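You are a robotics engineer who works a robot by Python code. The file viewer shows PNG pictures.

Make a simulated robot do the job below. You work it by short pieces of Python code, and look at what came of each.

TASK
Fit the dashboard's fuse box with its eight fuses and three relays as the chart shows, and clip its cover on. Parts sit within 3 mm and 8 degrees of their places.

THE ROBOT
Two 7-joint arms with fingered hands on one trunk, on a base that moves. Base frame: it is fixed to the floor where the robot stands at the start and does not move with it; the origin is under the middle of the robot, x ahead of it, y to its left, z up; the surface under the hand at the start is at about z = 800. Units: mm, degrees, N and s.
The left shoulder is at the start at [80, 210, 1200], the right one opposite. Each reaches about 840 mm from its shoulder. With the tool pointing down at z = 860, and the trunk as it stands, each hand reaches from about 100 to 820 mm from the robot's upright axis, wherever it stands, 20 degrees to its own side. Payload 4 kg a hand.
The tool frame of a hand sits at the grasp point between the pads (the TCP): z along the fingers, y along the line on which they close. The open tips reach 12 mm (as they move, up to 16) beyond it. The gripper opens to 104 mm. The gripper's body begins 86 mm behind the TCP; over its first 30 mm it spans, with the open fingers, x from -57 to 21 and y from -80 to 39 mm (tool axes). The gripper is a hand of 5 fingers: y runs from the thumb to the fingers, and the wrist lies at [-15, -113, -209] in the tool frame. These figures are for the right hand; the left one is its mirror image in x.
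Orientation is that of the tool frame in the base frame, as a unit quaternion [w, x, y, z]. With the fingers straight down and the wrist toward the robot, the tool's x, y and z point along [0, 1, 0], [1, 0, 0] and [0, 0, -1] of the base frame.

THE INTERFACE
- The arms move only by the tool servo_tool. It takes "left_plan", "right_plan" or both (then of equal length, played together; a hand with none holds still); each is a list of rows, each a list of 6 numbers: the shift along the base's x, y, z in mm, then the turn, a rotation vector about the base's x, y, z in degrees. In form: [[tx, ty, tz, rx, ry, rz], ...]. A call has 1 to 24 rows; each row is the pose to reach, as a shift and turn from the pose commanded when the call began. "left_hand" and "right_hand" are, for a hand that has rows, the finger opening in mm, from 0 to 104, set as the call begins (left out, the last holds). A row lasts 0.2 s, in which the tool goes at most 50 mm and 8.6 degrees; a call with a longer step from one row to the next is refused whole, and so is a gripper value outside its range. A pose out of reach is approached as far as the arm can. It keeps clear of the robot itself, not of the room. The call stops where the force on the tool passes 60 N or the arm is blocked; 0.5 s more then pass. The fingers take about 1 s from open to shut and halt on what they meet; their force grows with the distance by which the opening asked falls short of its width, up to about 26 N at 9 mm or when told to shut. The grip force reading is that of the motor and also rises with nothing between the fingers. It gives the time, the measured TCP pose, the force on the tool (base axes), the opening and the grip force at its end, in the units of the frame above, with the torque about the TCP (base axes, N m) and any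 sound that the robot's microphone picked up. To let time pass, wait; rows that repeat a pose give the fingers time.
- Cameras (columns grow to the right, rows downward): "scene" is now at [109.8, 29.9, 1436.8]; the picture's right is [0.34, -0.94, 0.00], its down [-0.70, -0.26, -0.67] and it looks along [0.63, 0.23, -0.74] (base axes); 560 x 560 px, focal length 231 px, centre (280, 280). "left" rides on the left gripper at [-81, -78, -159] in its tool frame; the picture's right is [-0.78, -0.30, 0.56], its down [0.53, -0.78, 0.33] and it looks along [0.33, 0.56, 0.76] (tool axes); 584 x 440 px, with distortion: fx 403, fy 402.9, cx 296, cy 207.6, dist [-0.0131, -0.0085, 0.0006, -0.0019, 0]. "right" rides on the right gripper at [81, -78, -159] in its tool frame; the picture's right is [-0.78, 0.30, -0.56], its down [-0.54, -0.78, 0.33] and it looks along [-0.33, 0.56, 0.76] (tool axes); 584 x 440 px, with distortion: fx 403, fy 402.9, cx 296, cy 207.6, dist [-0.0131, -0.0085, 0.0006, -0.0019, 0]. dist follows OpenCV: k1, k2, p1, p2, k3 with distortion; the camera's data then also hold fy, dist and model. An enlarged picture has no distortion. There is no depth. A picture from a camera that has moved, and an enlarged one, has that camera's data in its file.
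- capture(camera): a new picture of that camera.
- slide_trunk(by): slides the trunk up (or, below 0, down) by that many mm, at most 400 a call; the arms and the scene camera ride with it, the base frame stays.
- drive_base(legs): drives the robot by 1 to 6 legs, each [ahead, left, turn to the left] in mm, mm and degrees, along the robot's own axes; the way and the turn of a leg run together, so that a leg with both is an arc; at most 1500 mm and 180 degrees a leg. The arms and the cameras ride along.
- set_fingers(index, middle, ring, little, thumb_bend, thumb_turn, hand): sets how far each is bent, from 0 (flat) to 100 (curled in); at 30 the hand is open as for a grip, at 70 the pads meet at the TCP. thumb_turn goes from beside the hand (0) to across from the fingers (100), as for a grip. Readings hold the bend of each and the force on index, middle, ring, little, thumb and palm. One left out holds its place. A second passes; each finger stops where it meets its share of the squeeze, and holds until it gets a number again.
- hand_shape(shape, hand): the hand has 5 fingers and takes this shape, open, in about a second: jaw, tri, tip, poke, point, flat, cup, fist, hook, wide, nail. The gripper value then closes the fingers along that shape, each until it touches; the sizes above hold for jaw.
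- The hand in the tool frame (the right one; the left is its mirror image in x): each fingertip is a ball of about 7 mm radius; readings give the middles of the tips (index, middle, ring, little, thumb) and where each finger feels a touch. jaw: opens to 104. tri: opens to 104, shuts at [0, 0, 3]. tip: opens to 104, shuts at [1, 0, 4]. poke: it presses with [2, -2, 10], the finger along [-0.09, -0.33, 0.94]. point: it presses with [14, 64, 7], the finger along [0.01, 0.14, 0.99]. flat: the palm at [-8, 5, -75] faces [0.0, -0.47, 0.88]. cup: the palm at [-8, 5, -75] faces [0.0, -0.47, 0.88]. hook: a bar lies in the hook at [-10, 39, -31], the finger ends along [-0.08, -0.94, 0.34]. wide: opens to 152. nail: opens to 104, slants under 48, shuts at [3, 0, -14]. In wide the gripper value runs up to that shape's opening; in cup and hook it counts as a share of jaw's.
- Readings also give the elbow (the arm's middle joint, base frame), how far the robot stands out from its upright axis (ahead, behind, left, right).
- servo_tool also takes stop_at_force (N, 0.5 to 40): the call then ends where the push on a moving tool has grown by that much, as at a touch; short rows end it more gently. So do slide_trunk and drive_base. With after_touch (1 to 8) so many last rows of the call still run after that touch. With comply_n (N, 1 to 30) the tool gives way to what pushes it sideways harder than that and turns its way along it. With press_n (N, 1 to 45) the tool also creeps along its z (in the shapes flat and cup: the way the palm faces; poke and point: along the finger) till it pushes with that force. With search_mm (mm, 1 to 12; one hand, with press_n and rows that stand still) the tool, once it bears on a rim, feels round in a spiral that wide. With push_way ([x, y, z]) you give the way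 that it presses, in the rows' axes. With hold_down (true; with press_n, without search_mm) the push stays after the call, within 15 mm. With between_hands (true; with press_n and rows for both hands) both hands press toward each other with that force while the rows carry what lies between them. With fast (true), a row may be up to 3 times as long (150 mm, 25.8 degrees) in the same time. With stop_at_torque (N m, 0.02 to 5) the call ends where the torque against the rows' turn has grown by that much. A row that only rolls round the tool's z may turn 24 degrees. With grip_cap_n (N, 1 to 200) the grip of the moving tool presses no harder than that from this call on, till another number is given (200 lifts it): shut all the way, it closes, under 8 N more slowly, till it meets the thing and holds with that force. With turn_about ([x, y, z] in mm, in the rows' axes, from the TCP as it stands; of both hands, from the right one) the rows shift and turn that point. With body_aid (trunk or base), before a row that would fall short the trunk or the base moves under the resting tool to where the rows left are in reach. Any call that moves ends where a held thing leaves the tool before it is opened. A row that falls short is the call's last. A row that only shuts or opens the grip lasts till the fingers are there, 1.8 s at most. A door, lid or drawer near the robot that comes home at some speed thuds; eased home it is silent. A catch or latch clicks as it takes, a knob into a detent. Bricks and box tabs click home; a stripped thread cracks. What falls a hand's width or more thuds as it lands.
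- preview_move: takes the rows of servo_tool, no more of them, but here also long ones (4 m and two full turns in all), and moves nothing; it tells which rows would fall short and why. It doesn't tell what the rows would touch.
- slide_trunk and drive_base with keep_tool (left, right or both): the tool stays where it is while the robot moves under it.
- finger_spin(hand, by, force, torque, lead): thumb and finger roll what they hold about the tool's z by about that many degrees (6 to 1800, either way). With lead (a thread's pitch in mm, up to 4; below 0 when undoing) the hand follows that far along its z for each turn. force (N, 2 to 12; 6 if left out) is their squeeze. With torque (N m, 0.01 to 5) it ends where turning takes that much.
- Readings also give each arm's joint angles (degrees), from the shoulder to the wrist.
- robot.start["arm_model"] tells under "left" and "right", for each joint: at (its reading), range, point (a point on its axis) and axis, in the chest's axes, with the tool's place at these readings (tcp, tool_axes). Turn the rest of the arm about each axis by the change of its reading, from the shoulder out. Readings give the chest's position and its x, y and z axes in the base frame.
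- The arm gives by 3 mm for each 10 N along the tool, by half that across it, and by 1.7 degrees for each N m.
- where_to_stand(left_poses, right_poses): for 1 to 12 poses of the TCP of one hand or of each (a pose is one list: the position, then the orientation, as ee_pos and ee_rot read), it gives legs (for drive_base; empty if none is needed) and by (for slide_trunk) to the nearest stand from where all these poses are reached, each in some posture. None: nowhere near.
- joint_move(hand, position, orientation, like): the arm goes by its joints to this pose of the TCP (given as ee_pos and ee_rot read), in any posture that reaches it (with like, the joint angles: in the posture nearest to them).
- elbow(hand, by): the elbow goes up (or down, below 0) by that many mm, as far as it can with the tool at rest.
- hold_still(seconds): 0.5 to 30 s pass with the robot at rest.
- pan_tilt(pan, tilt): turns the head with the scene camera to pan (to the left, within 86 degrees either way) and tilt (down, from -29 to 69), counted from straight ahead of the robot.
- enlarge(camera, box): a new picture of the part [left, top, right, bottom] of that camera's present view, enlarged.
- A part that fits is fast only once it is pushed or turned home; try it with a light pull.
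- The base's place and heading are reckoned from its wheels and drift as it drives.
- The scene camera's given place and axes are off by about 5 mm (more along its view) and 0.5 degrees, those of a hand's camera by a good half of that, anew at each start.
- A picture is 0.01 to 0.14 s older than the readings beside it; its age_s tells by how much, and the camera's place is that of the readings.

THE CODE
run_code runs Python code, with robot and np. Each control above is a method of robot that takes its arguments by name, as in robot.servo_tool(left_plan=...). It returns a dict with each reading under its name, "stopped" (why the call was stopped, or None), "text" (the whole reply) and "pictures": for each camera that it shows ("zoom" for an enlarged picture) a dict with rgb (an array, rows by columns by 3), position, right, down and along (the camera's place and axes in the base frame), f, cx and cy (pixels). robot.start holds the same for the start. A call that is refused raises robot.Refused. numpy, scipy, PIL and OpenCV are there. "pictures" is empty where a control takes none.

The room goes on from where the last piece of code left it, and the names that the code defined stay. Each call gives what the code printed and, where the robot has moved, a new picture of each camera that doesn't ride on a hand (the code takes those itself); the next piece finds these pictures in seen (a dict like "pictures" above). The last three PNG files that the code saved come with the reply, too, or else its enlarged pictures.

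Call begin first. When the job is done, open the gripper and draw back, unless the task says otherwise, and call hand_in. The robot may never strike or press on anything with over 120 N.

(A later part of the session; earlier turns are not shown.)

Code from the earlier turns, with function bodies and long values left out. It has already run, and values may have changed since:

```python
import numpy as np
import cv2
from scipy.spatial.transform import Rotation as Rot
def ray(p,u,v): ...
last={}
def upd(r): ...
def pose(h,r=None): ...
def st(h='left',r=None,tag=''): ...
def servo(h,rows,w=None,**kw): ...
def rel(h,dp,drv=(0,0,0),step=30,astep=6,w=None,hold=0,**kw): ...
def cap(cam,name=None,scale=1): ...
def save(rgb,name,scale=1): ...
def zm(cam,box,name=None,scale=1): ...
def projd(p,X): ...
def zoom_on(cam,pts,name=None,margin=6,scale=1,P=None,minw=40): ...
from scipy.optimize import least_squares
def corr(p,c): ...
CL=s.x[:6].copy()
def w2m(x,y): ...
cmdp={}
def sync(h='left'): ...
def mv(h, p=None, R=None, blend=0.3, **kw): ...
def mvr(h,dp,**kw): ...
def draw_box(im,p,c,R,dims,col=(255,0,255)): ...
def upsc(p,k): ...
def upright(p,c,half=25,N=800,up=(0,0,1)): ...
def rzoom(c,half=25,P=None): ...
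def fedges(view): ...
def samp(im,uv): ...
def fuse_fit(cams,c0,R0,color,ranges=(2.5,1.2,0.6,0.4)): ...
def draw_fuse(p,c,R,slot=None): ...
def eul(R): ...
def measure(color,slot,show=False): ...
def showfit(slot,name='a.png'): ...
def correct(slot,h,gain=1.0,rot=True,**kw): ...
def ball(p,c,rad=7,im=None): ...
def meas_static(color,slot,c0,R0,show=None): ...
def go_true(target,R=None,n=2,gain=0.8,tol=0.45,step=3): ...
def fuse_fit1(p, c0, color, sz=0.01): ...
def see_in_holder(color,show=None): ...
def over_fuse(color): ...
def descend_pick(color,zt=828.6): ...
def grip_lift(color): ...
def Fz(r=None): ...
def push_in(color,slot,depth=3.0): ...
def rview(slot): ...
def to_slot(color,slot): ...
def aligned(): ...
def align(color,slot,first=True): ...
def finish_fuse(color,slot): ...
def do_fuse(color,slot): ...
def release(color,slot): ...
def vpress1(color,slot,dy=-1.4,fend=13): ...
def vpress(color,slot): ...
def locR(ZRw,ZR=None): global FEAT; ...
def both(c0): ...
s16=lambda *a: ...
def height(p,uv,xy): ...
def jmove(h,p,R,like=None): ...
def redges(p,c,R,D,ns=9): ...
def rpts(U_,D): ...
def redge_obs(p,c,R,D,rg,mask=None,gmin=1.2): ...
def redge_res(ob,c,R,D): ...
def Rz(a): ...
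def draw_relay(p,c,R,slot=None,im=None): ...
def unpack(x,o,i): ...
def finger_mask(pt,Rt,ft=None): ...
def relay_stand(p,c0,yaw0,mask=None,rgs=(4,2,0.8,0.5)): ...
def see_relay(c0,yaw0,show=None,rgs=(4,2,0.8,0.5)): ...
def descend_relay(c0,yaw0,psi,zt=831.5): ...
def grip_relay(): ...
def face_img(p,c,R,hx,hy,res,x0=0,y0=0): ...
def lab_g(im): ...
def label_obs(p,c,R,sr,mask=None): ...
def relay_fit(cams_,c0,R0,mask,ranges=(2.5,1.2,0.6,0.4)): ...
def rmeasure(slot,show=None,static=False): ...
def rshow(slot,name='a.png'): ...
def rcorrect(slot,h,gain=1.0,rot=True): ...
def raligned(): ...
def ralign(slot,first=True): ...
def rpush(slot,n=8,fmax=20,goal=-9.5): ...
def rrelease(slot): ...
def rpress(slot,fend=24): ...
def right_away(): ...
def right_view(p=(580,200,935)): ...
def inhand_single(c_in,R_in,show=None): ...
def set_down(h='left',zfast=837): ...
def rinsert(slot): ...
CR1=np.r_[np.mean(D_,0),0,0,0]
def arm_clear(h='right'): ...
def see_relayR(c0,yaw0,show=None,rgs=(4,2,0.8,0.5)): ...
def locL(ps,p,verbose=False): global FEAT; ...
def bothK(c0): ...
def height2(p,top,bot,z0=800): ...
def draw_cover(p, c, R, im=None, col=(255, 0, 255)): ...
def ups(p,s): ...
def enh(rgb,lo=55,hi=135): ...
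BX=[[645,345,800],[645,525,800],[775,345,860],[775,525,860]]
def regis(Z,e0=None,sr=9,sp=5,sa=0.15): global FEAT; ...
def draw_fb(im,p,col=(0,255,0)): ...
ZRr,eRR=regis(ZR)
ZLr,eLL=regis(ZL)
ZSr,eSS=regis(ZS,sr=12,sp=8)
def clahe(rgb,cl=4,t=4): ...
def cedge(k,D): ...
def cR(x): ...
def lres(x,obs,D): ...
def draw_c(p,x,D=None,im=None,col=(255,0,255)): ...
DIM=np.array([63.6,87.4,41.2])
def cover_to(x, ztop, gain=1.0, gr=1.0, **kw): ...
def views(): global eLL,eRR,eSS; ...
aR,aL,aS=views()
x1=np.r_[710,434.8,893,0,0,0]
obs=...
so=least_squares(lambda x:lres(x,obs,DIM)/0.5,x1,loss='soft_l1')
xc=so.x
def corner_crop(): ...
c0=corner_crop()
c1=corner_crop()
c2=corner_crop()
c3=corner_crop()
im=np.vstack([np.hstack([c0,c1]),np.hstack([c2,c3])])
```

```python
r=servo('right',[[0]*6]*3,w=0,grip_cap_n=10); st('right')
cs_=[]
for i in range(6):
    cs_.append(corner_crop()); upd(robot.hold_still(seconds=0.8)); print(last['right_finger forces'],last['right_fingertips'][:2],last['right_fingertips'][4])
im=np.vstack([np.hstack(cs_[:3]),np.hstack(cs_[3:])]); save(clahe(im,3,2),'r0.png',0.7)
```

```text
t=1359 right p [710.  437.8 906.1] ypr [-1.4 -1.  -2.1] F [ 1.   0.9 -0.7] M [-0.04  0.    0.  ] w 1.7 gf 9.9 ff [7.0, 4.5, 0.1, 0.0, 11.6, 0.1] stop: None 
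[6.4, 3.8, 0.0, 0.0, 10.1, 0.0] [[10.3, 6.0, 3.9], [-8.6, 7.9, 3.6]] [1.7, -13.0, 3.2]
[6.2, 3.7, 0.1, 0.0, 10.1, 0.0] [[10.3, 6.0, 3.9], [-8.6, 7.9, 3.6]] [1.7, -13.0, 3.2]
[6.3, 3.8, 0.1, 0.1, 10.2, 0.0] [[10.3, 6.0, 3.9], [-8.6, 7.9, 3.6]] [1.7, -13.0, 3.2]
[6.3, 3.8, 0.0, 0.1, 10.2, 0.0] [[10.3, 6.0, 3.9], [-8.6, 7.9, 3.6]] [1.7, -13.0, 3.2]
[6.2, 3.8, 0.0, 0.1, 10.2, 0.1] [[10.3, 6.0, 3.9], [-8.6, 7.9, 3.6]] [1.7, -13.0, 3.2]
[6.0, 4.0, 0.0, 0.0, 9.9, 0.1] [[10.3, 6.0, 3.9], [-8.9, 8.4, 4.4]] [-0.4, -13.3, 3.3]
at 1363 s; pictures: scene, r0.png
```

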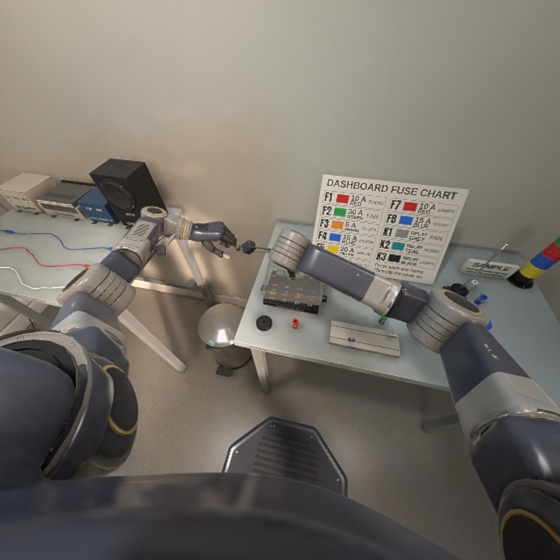

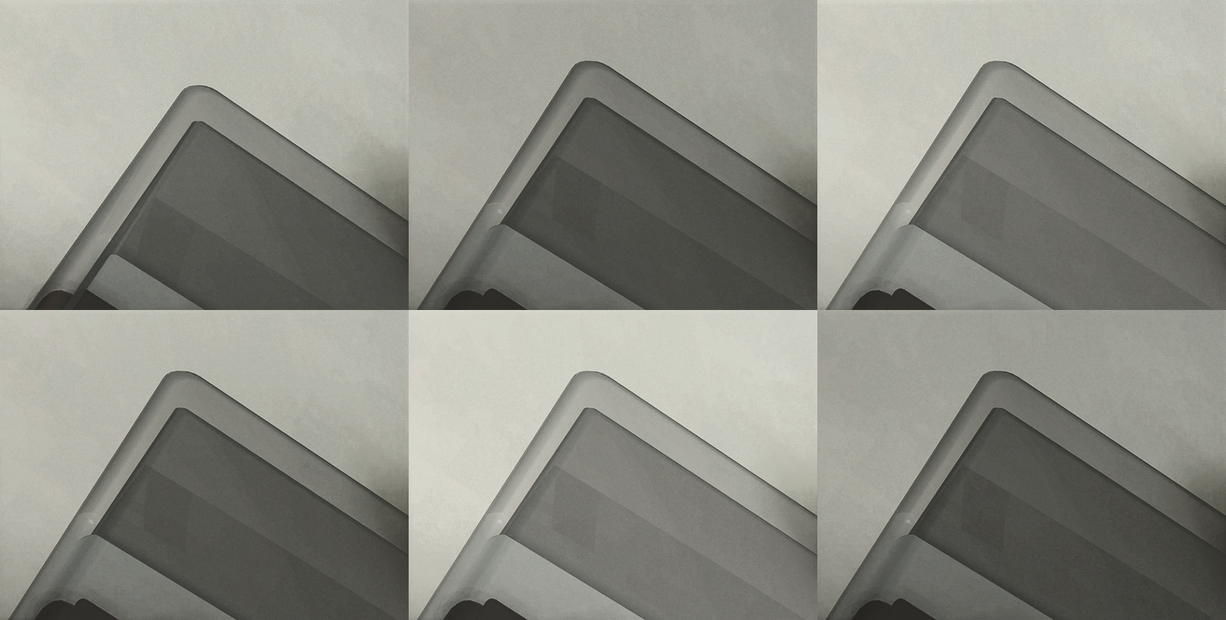

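```python
from scipy.ndimage import map_coordinates, gaussian_filter1d
RR=1.5
def cax(k,D):
    E=cedge(k,D); c=np.array([0,0,-D[2]/2]); t=(E[1]-E[0])/np.linalg.norm(E[1]-E[0])
    o=np.sign(E.mean(0)-c)*(np.abs(t)<0.5)
    return E-o*RR, o
def sil(p,k,x,D,s):
    # silhouette points at fractions s, with the outward normal (perp. to the ray)
    E,o=cax(k,D); R=cR(x); A,B=E@R.T+x[:3]
    n=np.cross(A-p['position'],B-A); n/=np.linalg.norm(n)
    if n@(R@o)<0: n=-n
    return A+np.outer(s,B-A)+n*RR, n
def edge_obs(p,k,x,D,rng,win,nseg):
    g=p['rgb'].astype(float); H,W=g.shape[:2]; out=[]
    off=np.arange(-win-0.6,win+0.61,0.1)
    bs=np.linspace(rng[0],rng[1],nseg+1)
    for a,b in zip(bs[:-1],bs[1:]):
        P,n=sil(p,k,x,D,np.linspace(a,b,40))
        uv=projd(p,P[:,None,:]+off[None,:,None]*n)-0.5
        if uv.min()<1 or uv[...,0].max()>W-2 or uv[...,1].max()>H-2: continue
        pr_=np.stack([map_coordinates(np.log(g[...,c]+8),[uv[...,1],uv[...,0]],order=1) for c in range(3)],-1).mean(-1)
        gr=np.median(gaussian_filter1d(pr_,2,axis=1,order=1),0)
        sc=np.abs(gr)*np.exp(-0.5*(off/(win*0.8))**2)*(np.abs(off)<=win)
        i=sc.argmax()
        out.append((p,k,projd(p,P.mean(0)+off[i]*n),abs(gr[i]),off[i]))
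    return out
def eres(x,D,O):
    out=[]
    for p,k,uv,g,o in O:
        P,n=sil(p,k,x,D,[0.5]); d=ray(p,*uv); t=(P[0]-p['position'])@d
        out.append((p['position']+d*t-P[0])@n)
    return np.array(out)
EDG=[(0,'TF',(0.62,0.97),4),(0,'TR',(0.05,0.4),2),
     (1,'BL',(0.04,0.96),6),(1,'TR',(0.04,0.5),3),(1,'TF',(0.05,0.95),4),(1,'VFL',(0.1,0.9),2),(1,'VNL',(0.1,0.9),2),(1,'TN',(0.1,0.9),3),
     (2,'TL',(0.1,0.85),4),(2,'BN',(0.04,0.96),6),(2,'VNL',(0.1,0.9),1),(2,'TR',(0.05,0.45),2)]
def fitc(V,x,D=None,wins=(3,2,1.2,0.8),freeD=False,edg=None):
    D=DIM.copy() if D is None else D; x=np.array(x[:6],float)
    for w in wins:
        O=[o for i,k,rg,ns in (edg or EDG) for o in edge_obs(V[i],k,x,D,rg,w,ns)]
        if freeD:
            so=least_squares(lambda y:np.r_[eres(y[:6],y[6:],O)/0.2,(y[6:]-DIM)/1.0],np.r_[x,D],loss='cauchy'); x,D=so.x[:6],so.x[6:]
        else:
            so=least_squares(lambda y:eres(y,D,O)/0.2,x,loss='cauchy'); x=so.x
    e=eres(x,D,O)
    return x,D,O,e
def showc(V,x,O=None,D=None):
    for a,n in zip(V,['r0.png','l1.png','s0.png']):
        im=draw_c(a,x,D,clahe(a['rgb']))
        for o in O or []:
            if o[0] is a: cv2.circle(im,tuple(np.round(o[2]-0.5).astype(int)),3,(0,255,0),1)
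        save(im,n)
V=views()
xc,D,O,e=fitc(V,xc,freeD=True); print(xc.round(2),D.round(2)); print([(o[1],round(v,1)) for o,v in zip(O,e)])
showc(V,xc,O,D)
```

```text
loc n 7 e [ 2.09 -2.09 -1.64 -0.11  0.17  0.21] rms 0.006
loc n 9 e [ 0.47 -0.19 -1.1   0.11 -0.13  0.07] rms 0.015
loc n 9 e [-4.11  6.36  3.36  0.52  0.02  0.48] rms 0.013
[708.03 435.14 894.29  -0.01  -0.04   3.22] [63.21 87.93 42.63]
[('TF', np.float64(0.3)), ('TF', np.float64(-0.1)), ('TF', np.float64(0.0)), ('TF', np.float64(-0.1)), ('TR', np.float64(0.6)), ('BL', np.float64(-0.1)), ('BL', np.float64(-0.1)), ('BL', np.float64(0.0)), ('BL', np.float64(-0.0)), ('BL', np.float64(0.0)), ('BL', np.float64(-0.0)), ('TR', np.float64(-0.1)), ('TR', np.float64(0.0)), ('TR', np.float64(0.1)), ('TF', np.float64(-0.5)), ('TF', np.float64(0.0)), ('TF', np.float64(0.1)), ('TF', np.float64(-0.0)), ('VFL', np.float64(0.3)), ('VFL', np.float64(-0.1)), ('VNL', np.float64(-1.1)), ('VNL', np.float64(-1.2)), ('TN', np.float64(-0.3)), ('TN', np.float64(-0.6)), ('TN', np.float64(-0.1)), ('TL', np.float64(0.0)), ('TL', np.float64(0.2)), ('TL', np.float64(-0.0)), ('TL', np.float64(-1.5)), ('BN', np.float64(-0.1)), ('BN', np.float64(0.1)), ('BN', np.float64(0.3)), ('BN', np.float64(0.4)), ('BN', np.float64(0.3)), ('BN', np.float64(0.0)), ('VNL', np.float64(0.0)), ('TR', np.float64(0.0)), ('TR', np.float64(-0.3))]
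at 1363 s; pictures: r0.png, l1.png, s0.png
```

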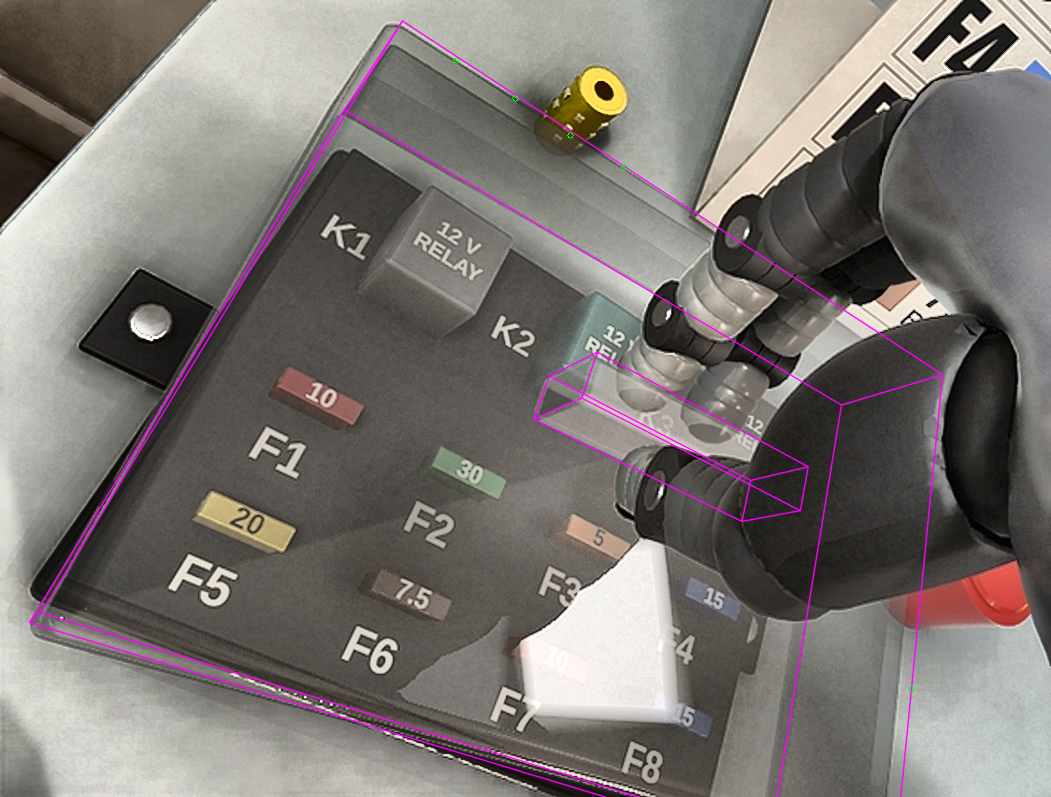

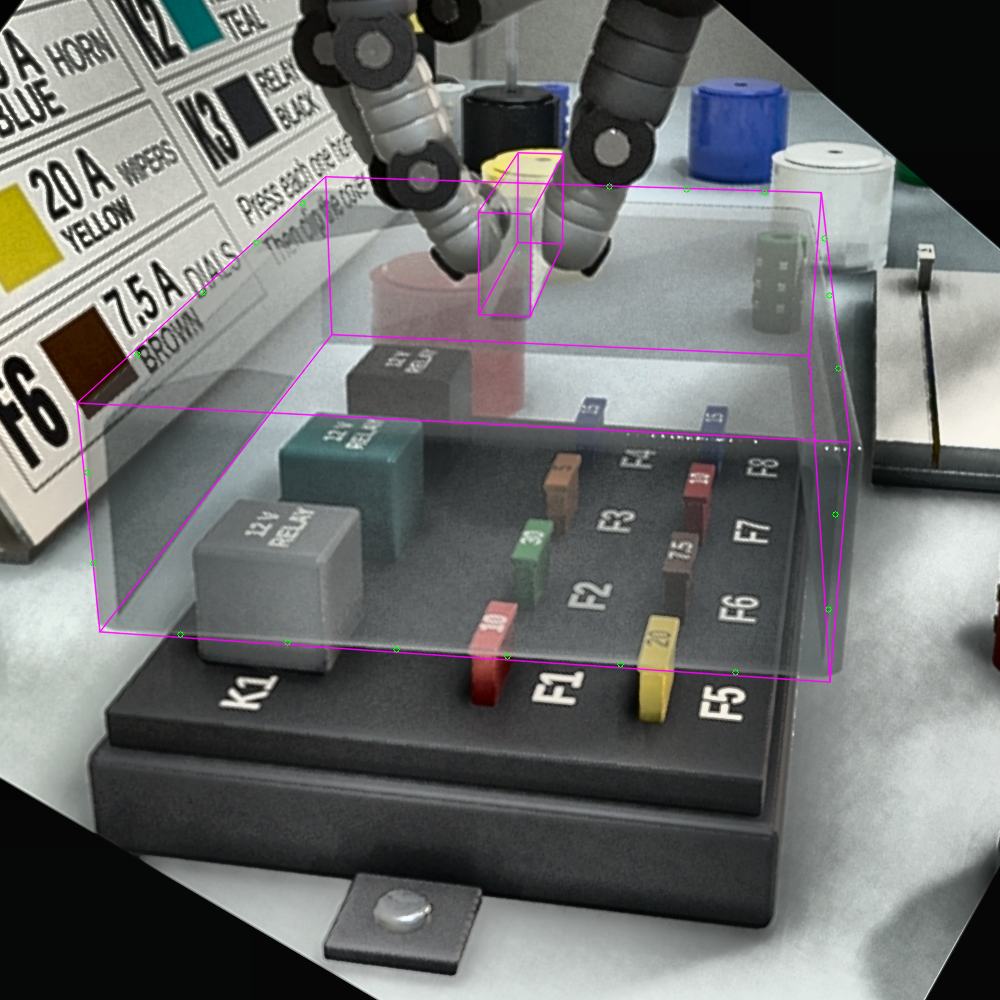

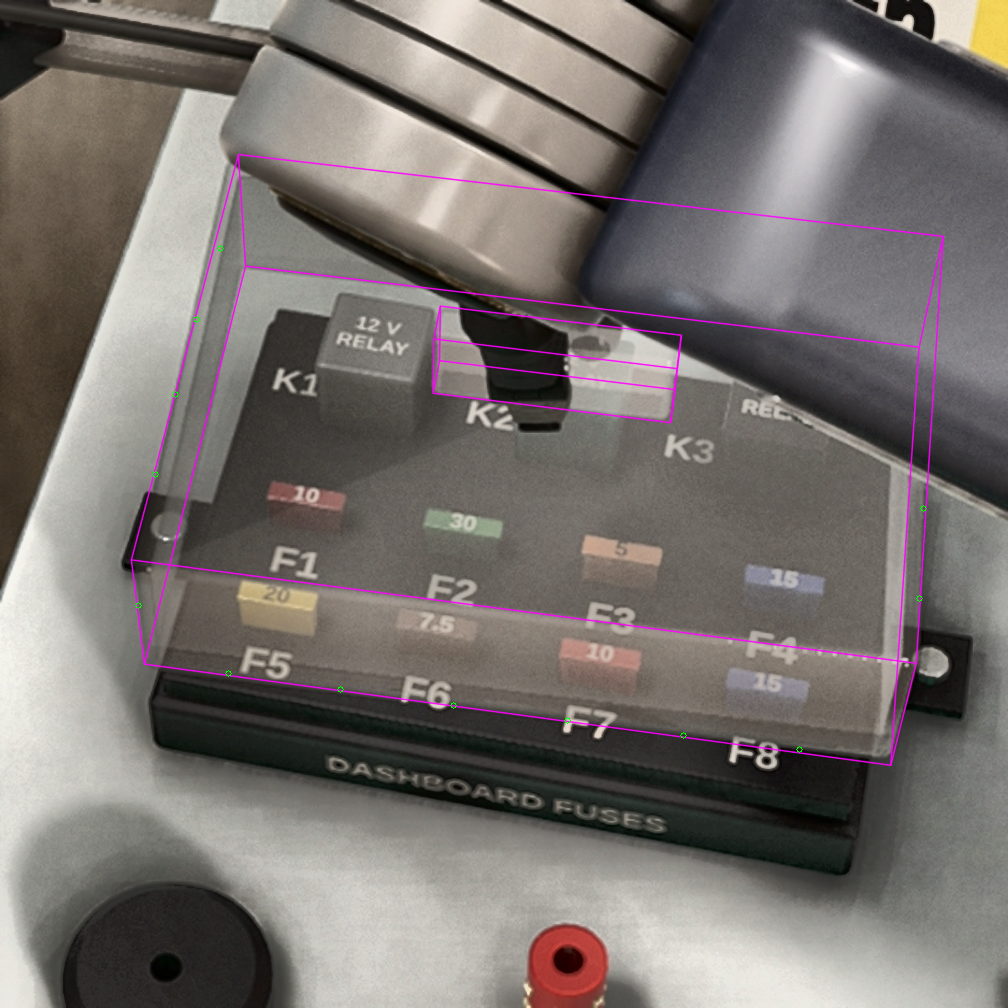

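```python
def manfit(V,picks,x,freeD=True):
    O=[(V[i],k,np.array(uv,float),1,0) for i,k,l in picks for uv in l]
    so=least_squares(lambda y:np.r_[eres(y[:6],y[6:],O)/0.3,(y[6:]-DIM)/(1.5 if freeD else 0.01)],np.r_[x[:6],DIM],loss='soft_l1')
    print(eres(so.x[:6],so.x[6:],O).round(1)); return so.x[:6],so.x[6:]
picks=[(0,'TF',[(457,61),(515,99),(625,168)]),(0,'BL',[(300,168),(214,303),(165,385)]),
(1,'BL',[(180,634),(396,650),(735,671)]),(1,'TR',[(610,187),(765,191)]),(1,'VNL',[(861,470),(845,660)]),(1,'VFL',[(88,472),(94,563)]),(1,'TF',[(202,292),(257,243)]),
(2,'TL',[(221,248),(176,395),(156,474)]),(2,'BN',[(228,673),(340,689),(683,735),(800,749)]),(2,'TR',[(924,508),(919,598)])]
xm,Dm=manfit(V,picks,xc); print(xm.round(2),Dm.round(2))
xc,D,O,e=fitc(V,xm,Dm,wins=(1.0,0.8),freeD=True); print(xc.round(2),D.round(2)); print(' '.join('%s%.1f'%(o[1],v) for o,v in zip(O,e)))
showc(V,xc,O,D)
```

```text
[ 0.1 -0.1  0.3  0.1  1.   1.  -0.2  0.4  0.4  0.1  0.2  0.3  0.3 -0.3  0.2  0.1 -0.5 -2.7 -0.7 -0.6 -0.9 -0.5  0.1 -0.1  0.  -0.1]
[707.79 435.8  894.43   0.05   0.05   3.85] [63.87 88.09 42.05]
[707.81 435.71 894.32  -0.05  -0.37   4.01] [63.84 88.01 42.21]
TF-0.0 TF-0.3 TF0.1 TF0.1 TR0.3 BL-0.0 BL0.0 BL-0.0 BL-0.0 BL-0.0 BL-0.0 TR-0.1 TR0.1 TR0.2 TF-0.7 TF-0.5 TF-0.1 TF-0.0 VFL0.2 VFL0.0 VNL0.1 VNL-0.0 TN-0.3 TN-0.3 TN-0.1 TL-0.1 TL0.0 TL0.2 TL0.4 BN0.1 BN0.1 BN-0.0 BN0.0 BN0.1 BN0.1 VNL-0.2 TR0.0 TR-0.2
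at 1363 s; pictures: r0.png, l1.png, s0.png
```

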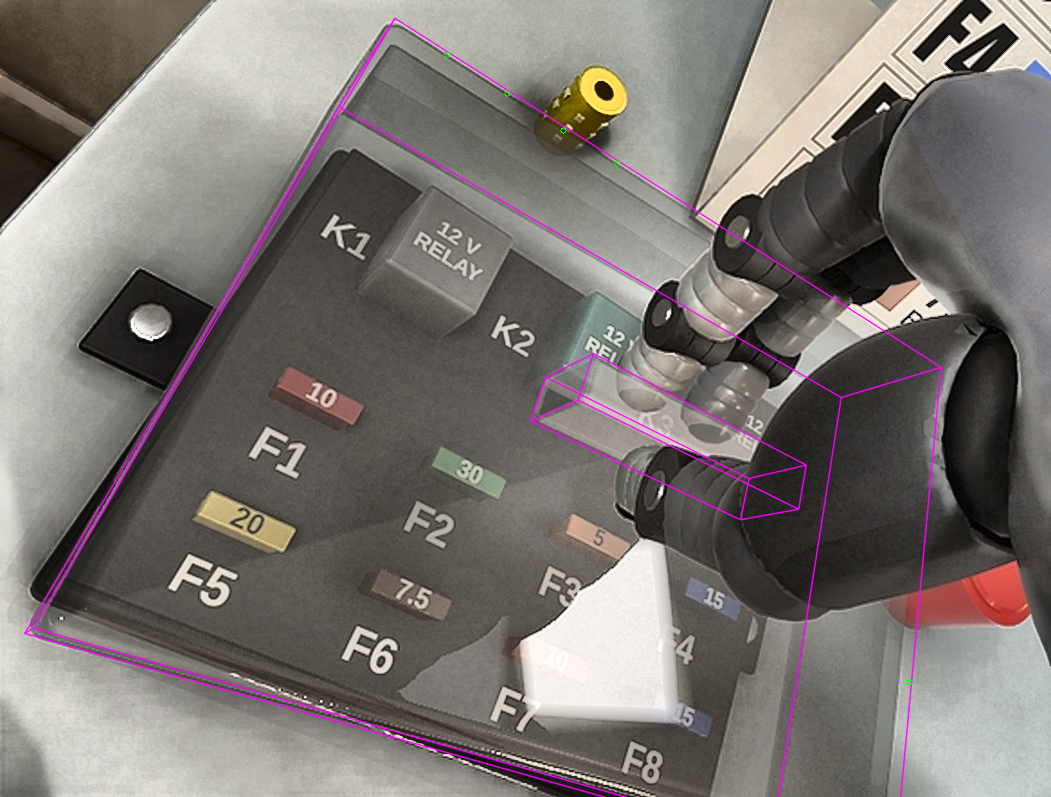

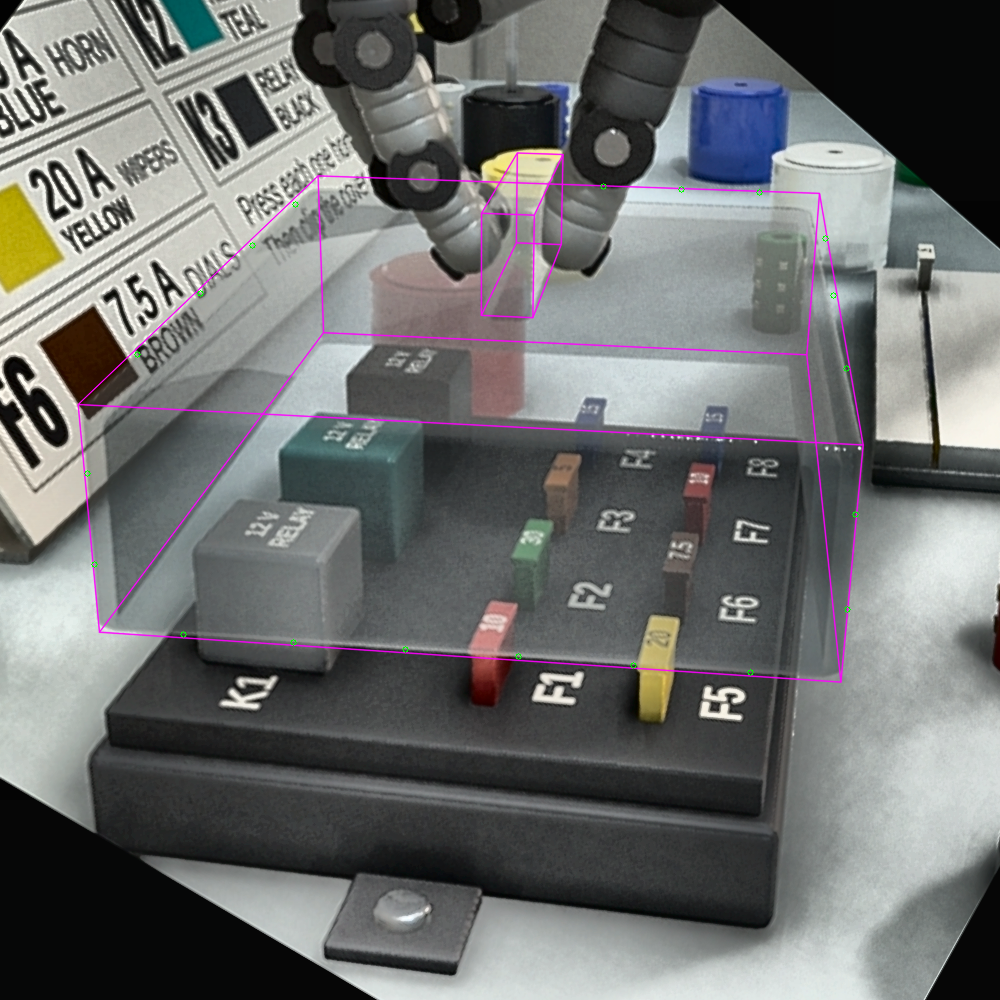

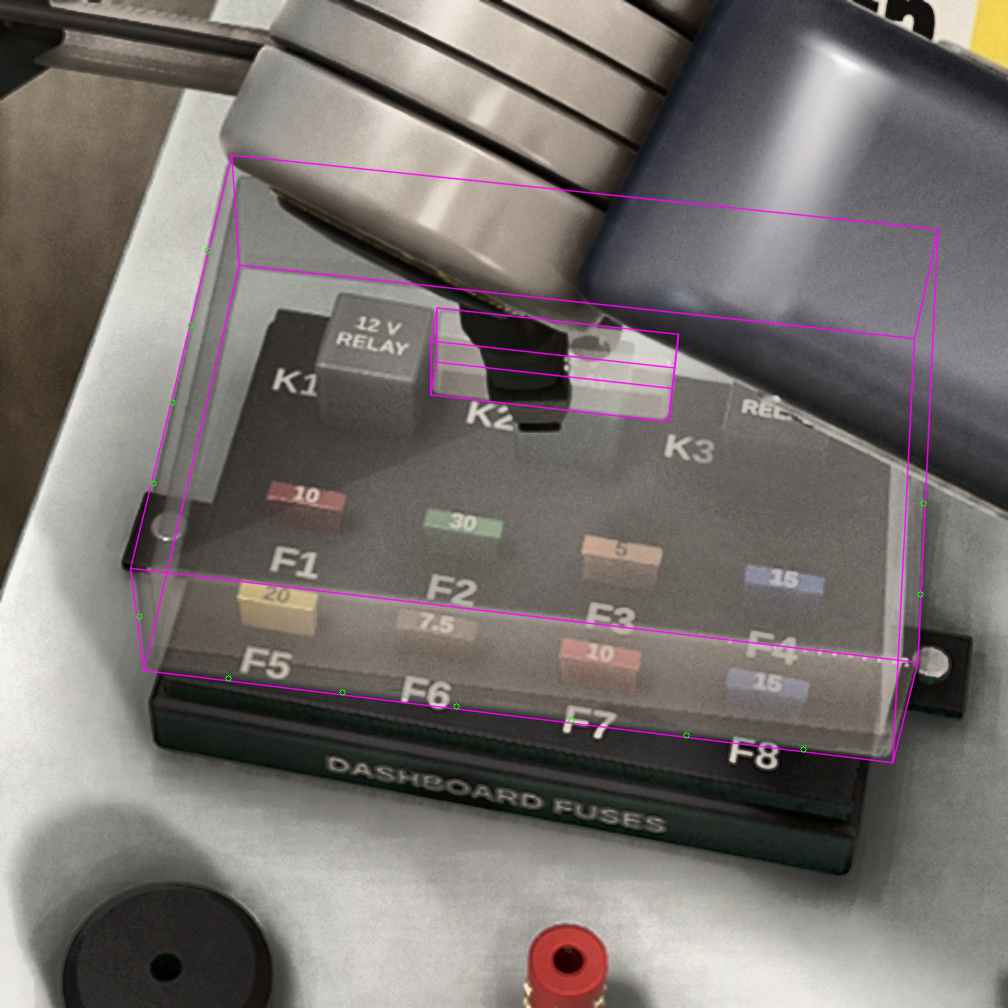

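```python
DIM=np.array([63.9,88.0,42.2])
rng_=np.random.default_rng(0)
def fitms(V,x0,n=14,sp=1.5,sa=1.0):
    best=None
    for i in range(n):
        x=np.array(x0[:6],float)+(0 if i==0 else np.r_[rng_.normal(0,sp,3),rng_.normal(0,sa*0.6,2),rng_.normal(0,sa*1.3)])
        x,D,O,e=fitc(V,x,wins=(2,1.2,0.8))
        sc=sum(np.exp(-0.5*(v/0.3)**2)*min(o[3],0.02)**0.5 for o,v in zip(O,e))
        if best is None or sc>best[0]: best=(sc,x,O,e)
    sc,x,O,e=best
    print('score %.2f'%sc,'x',(x-[710,434.8,0,0,0,0]).round(2),'bottom',(x[2]-DIM[2]).round(1),'inl',(np.abs(e)<0.4).sum(),'/',len(e))
    return x,O,e
r=cover_to(xc,882,step=3,astep=0.8,stop_at_force=3); upd(robot.hold_still(seconds=1)); st('right')
V=views()
xc,O,e=fitms(V,[710,434.8,882,0,0,0]); showc(V,xc,O)
```

```text
t=1366 right p [712.8 434.9 894.8] ypr [-5.3 -0.5 -1.9] F [-0.4 -0.4 -1. ] M [ 0.03 -0.03  0.  ] w 2.8 gf 9.8 ff [6.2, 3.9, 0.0, 0.0, 10.1, 0.0] stop: None 
loc n 7 e [ 1.81 -1.34 -1.14 -0.09  0.11  0.16] rms 0.008
loc n 9 e [ 0.48 -0.15 -1.08  0.11 -0.13  0.07] rms 0.013
loc n 10 e [-4.15  6.36  3.41  0.5  -0.01  0.46] rms 0.01
score 4.68 x [  0.97  -0.96 881.11   0.88  -0.53  -0.08] bottom 838.9 inl 36 / 38
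at 1366 s; pictures: scene, r0.png, l1.png, s0.png
```

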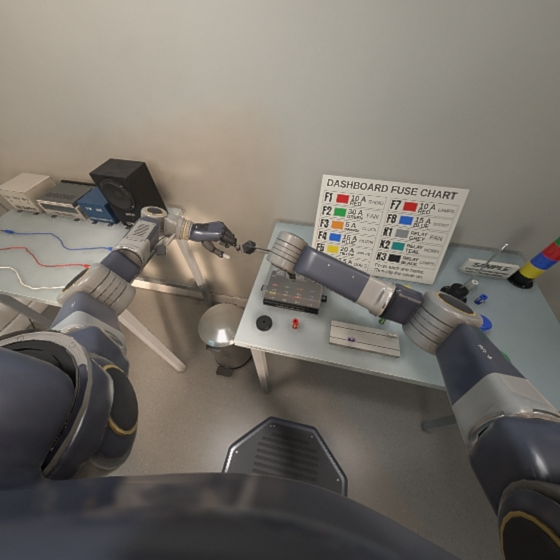

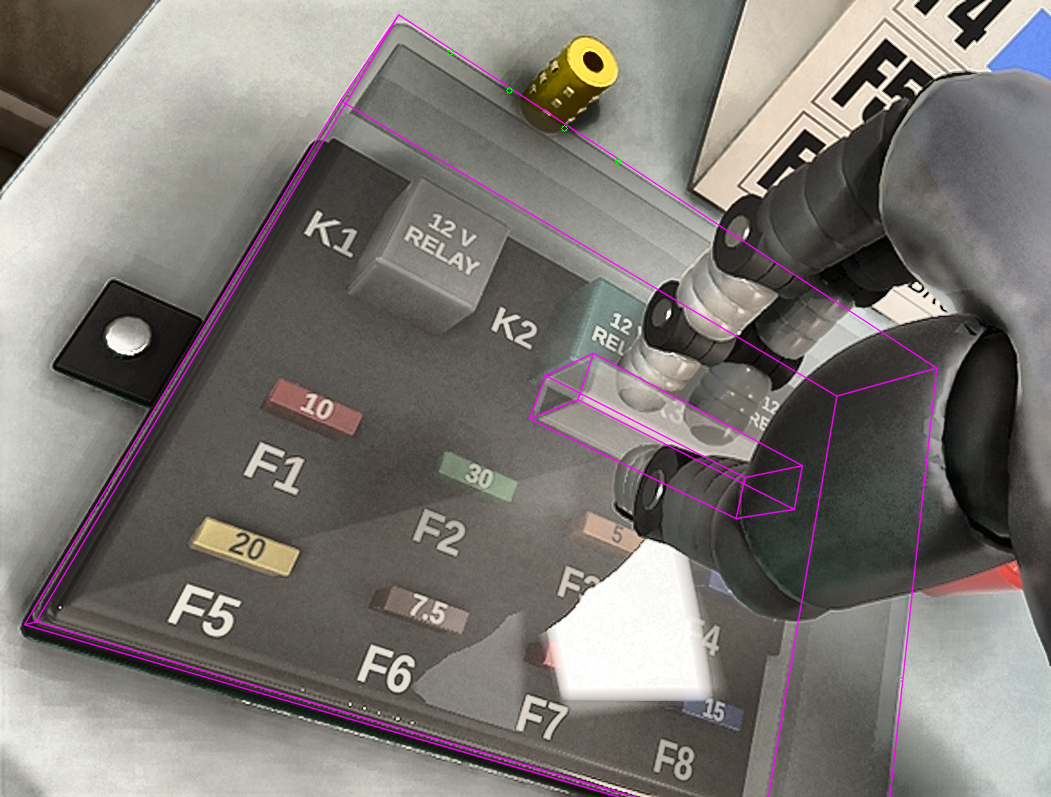

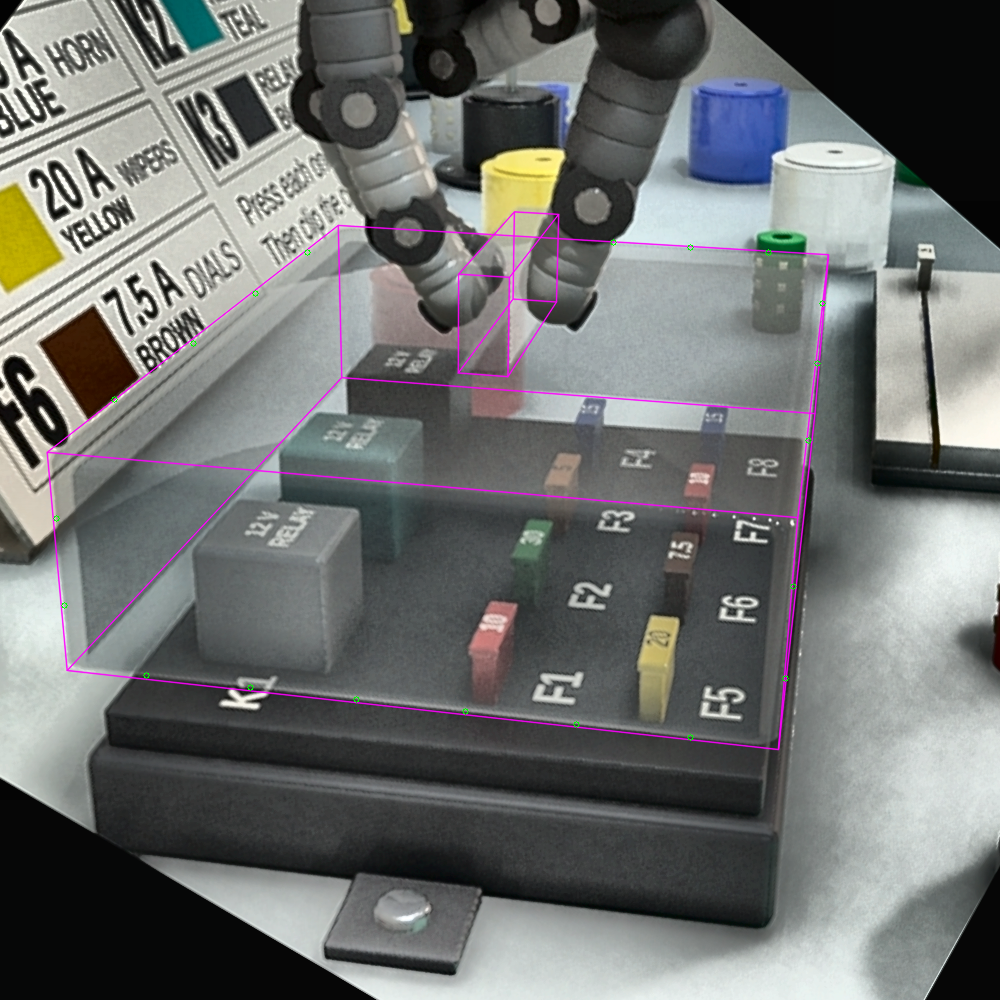

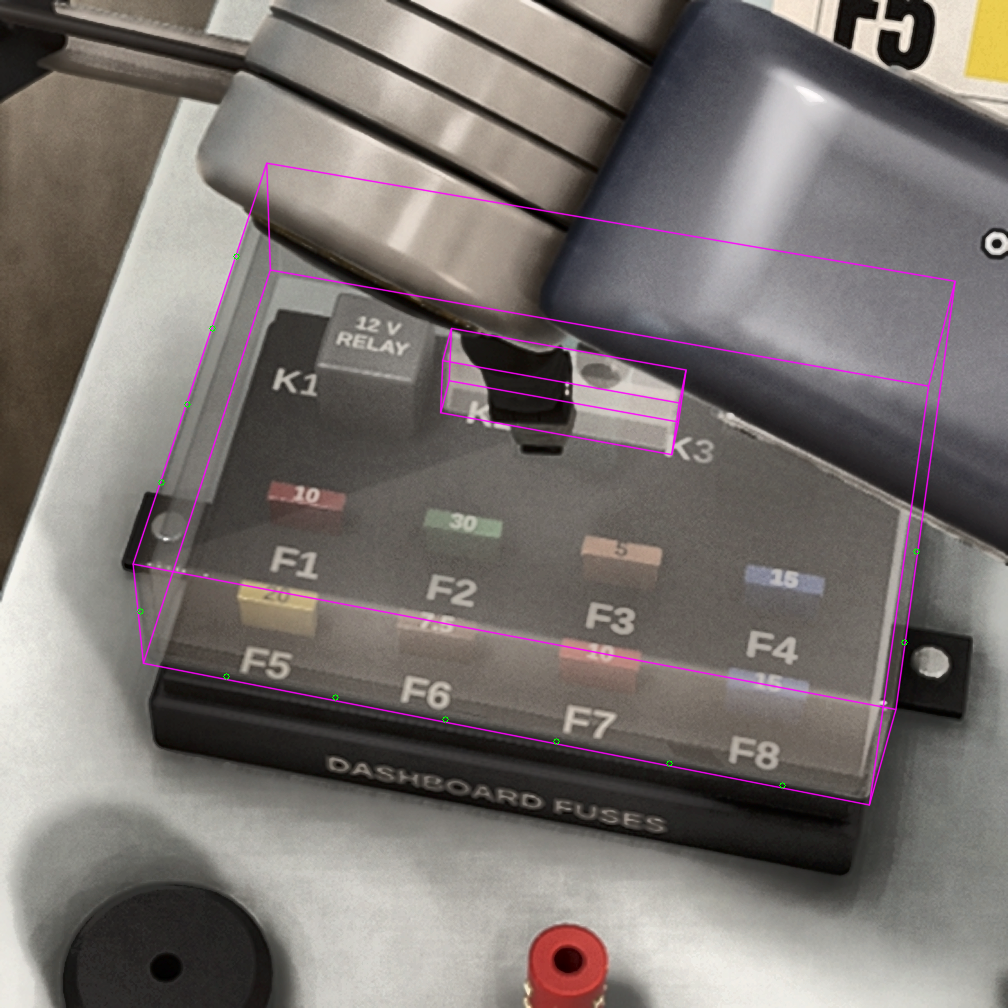

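```python
def botc(x): return x[:3]+cR(x)@np.array([0,0,-DIM[2]])-[710,434.8,0]
r=cover_to(xc,877.5,gain=0.8,gr=0.8,step=1.5,astep=0.4,stop_at_force=2.5); upd(robot.hold_still(seconds=0.7)); st('right')
V=views()
xc,O,e=fitms(V,[710,434.8,877.5,0,0,0],sp=1,sa=0.7); print(botc(xc).round(2)); showc(V,xc,O)
```

```text
t=1368 right p [712.1 436.9 891.6] ypr [-5.2 -0.1 -2.7] F [-0.4  0.5 -0.6] M [-0.02  0.01  0.04] w 2.8 gf 9.7 ff [6.4, 3.9, 0.1, 0.1, 10.2, 0.0] stop: None 
loc n 7 e [ 2.13 -0.95 -1.06 -0.15  0.09  0.25] rms 0.009
loc n 9 e [ 0.48 -0.17 -1.09  0.11 -0.13  0.07] rms 0.014
loc n 10 e [-4.08  6.39  3.31  0.51 -0.01  0.48] rms 0.012
score 4.84 x [ -0.05   0.23 877.62   0.25  -0.1   -0.06] bottom 835.4 inl 36 / 38
[  0.03   0.41 835.42]
at 1368 s; pictures: scene, r0.png, l1.png, s0.png
```

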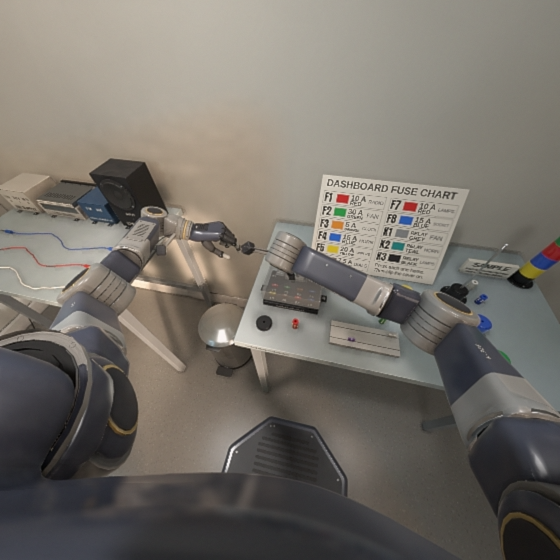

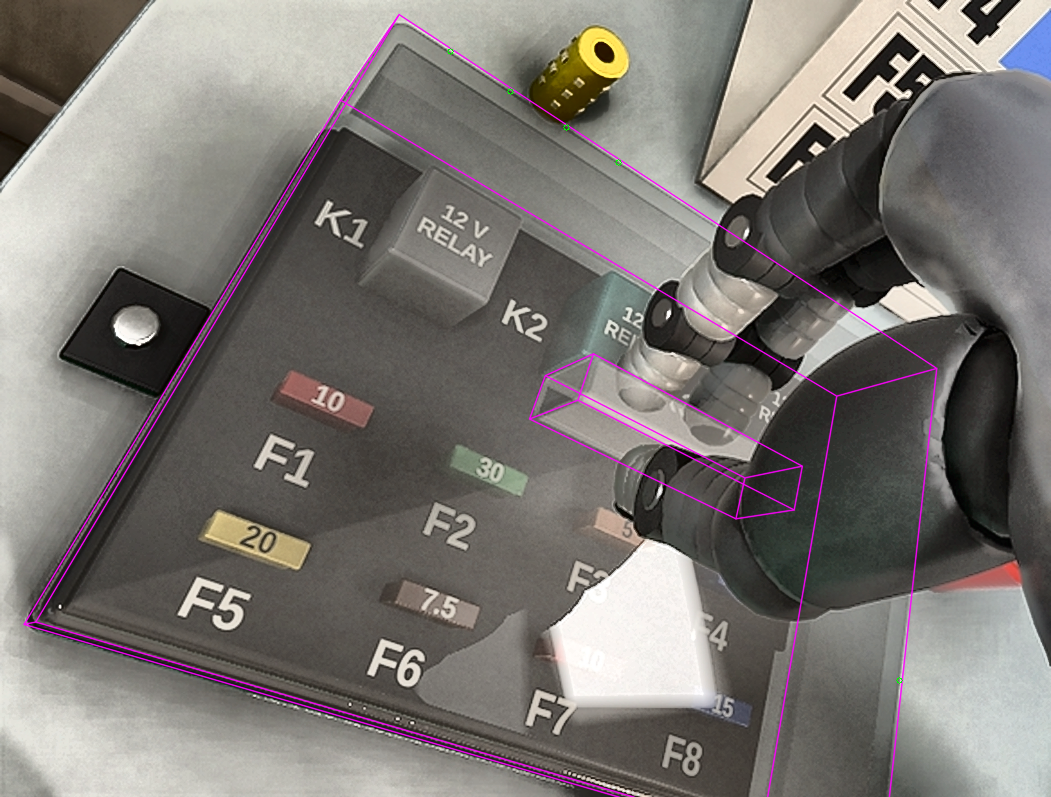

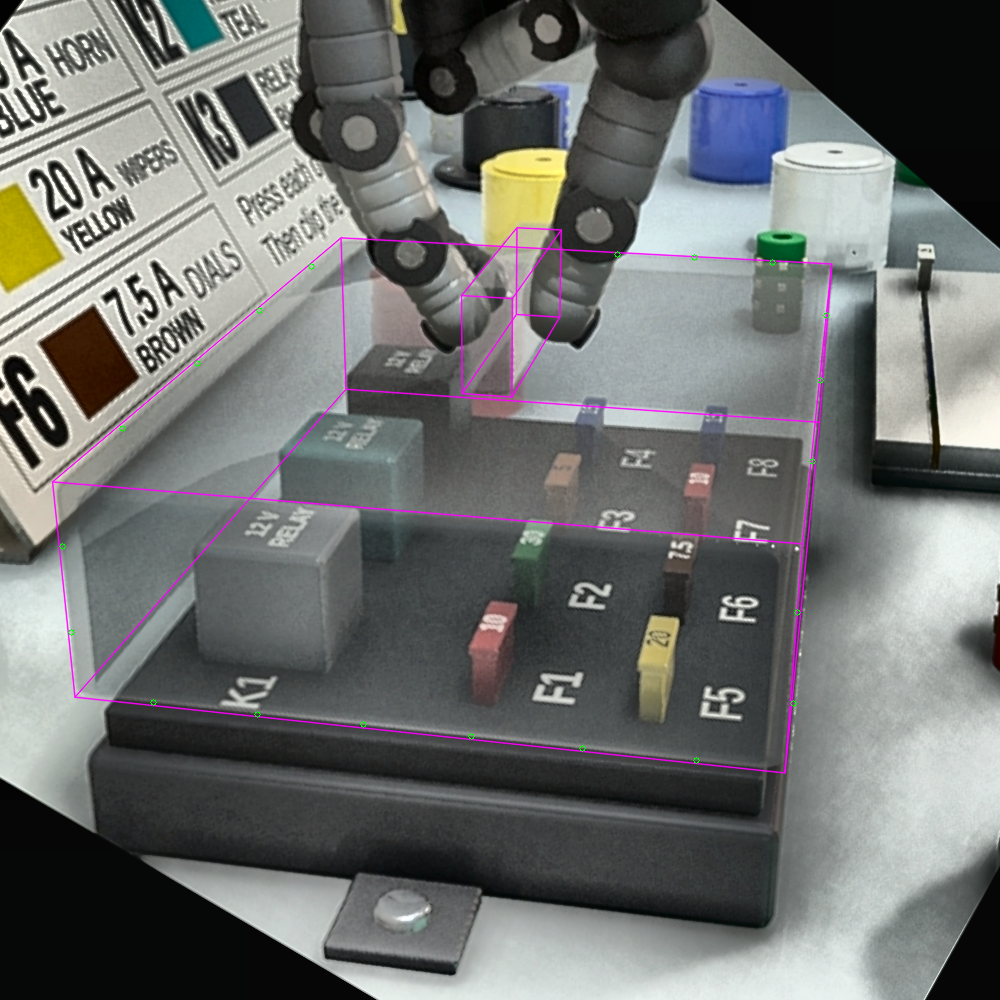

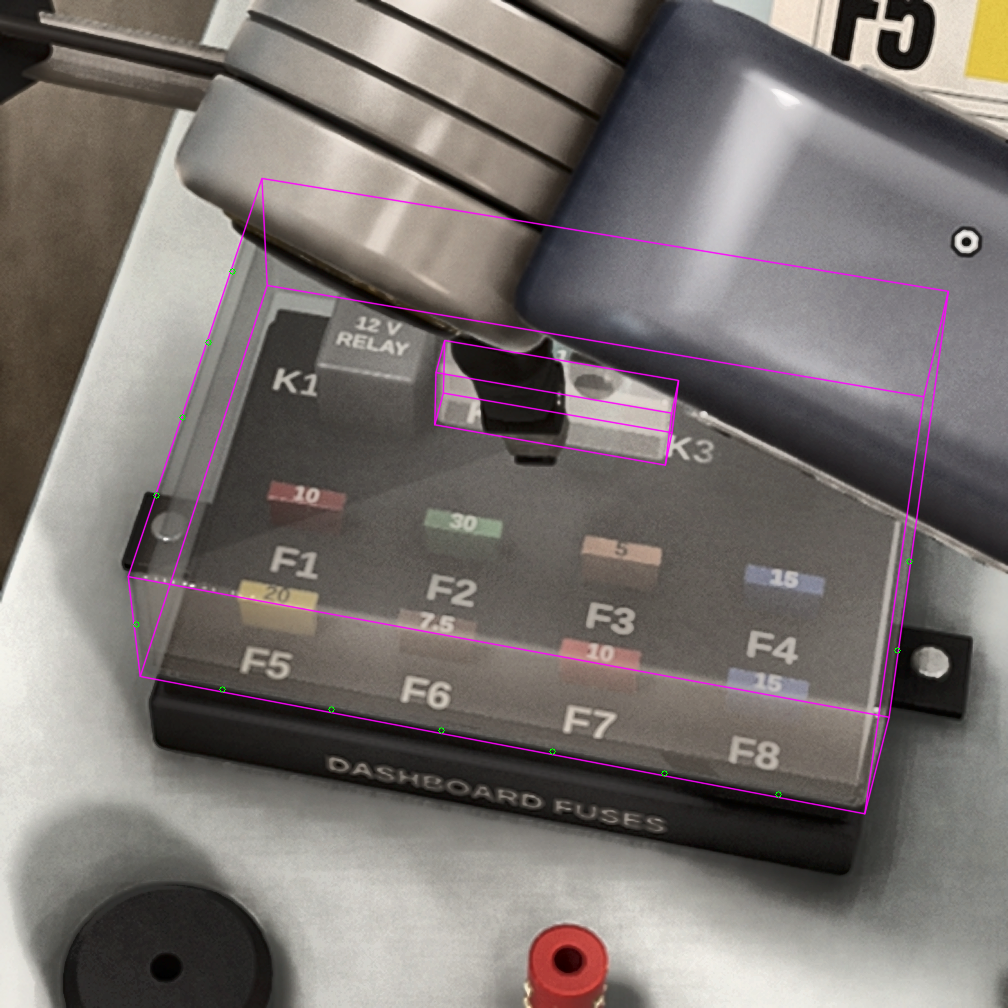

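```python
r=rel('right',[0,-0.3,-14],step=1.0,stop_at_force=3.5); st('right'); sync('right')
V=views()
z0=pose('right')[0][2]
xc,O,e=fitms(V,[710,434.8,z0-14,0,0,0],sp=1,sa=0.7); print(botc(xc).round(2)); showc(V,xc,O)
```

```text
t=1371 right p [711.2 437.2 879.4] ypr [-5.2 -0.  -2.6] F [0.1 0.8 1.6] M [ 0.03 -0.01  0.02] w 3.2 gf 10.1 ff [5.8, 4.7, 0.1, 0.0, 11.2, 0.0] stop: None 
loc n 7 e [ 1.61 -2.34 -1.61 -0.    0.16  0.17] rms 0.006
loc n 9 e [ 0.52 -0.16 -1.06  0.11 -0.12  0.07] rms 0.015
loc n 9 e [-4.03  6.44  3.31  0.53  0.01  0.48] rms 0.015
score 4.39 x [ -0.07  -0.06 865.01   0.21  -0.66  -0.07] bottom 822.8 inl 34 / 38
[  0.41   0.1  822.82]
at 1371 s; pictures: scene, r0.png, l1.png, s0.png
```

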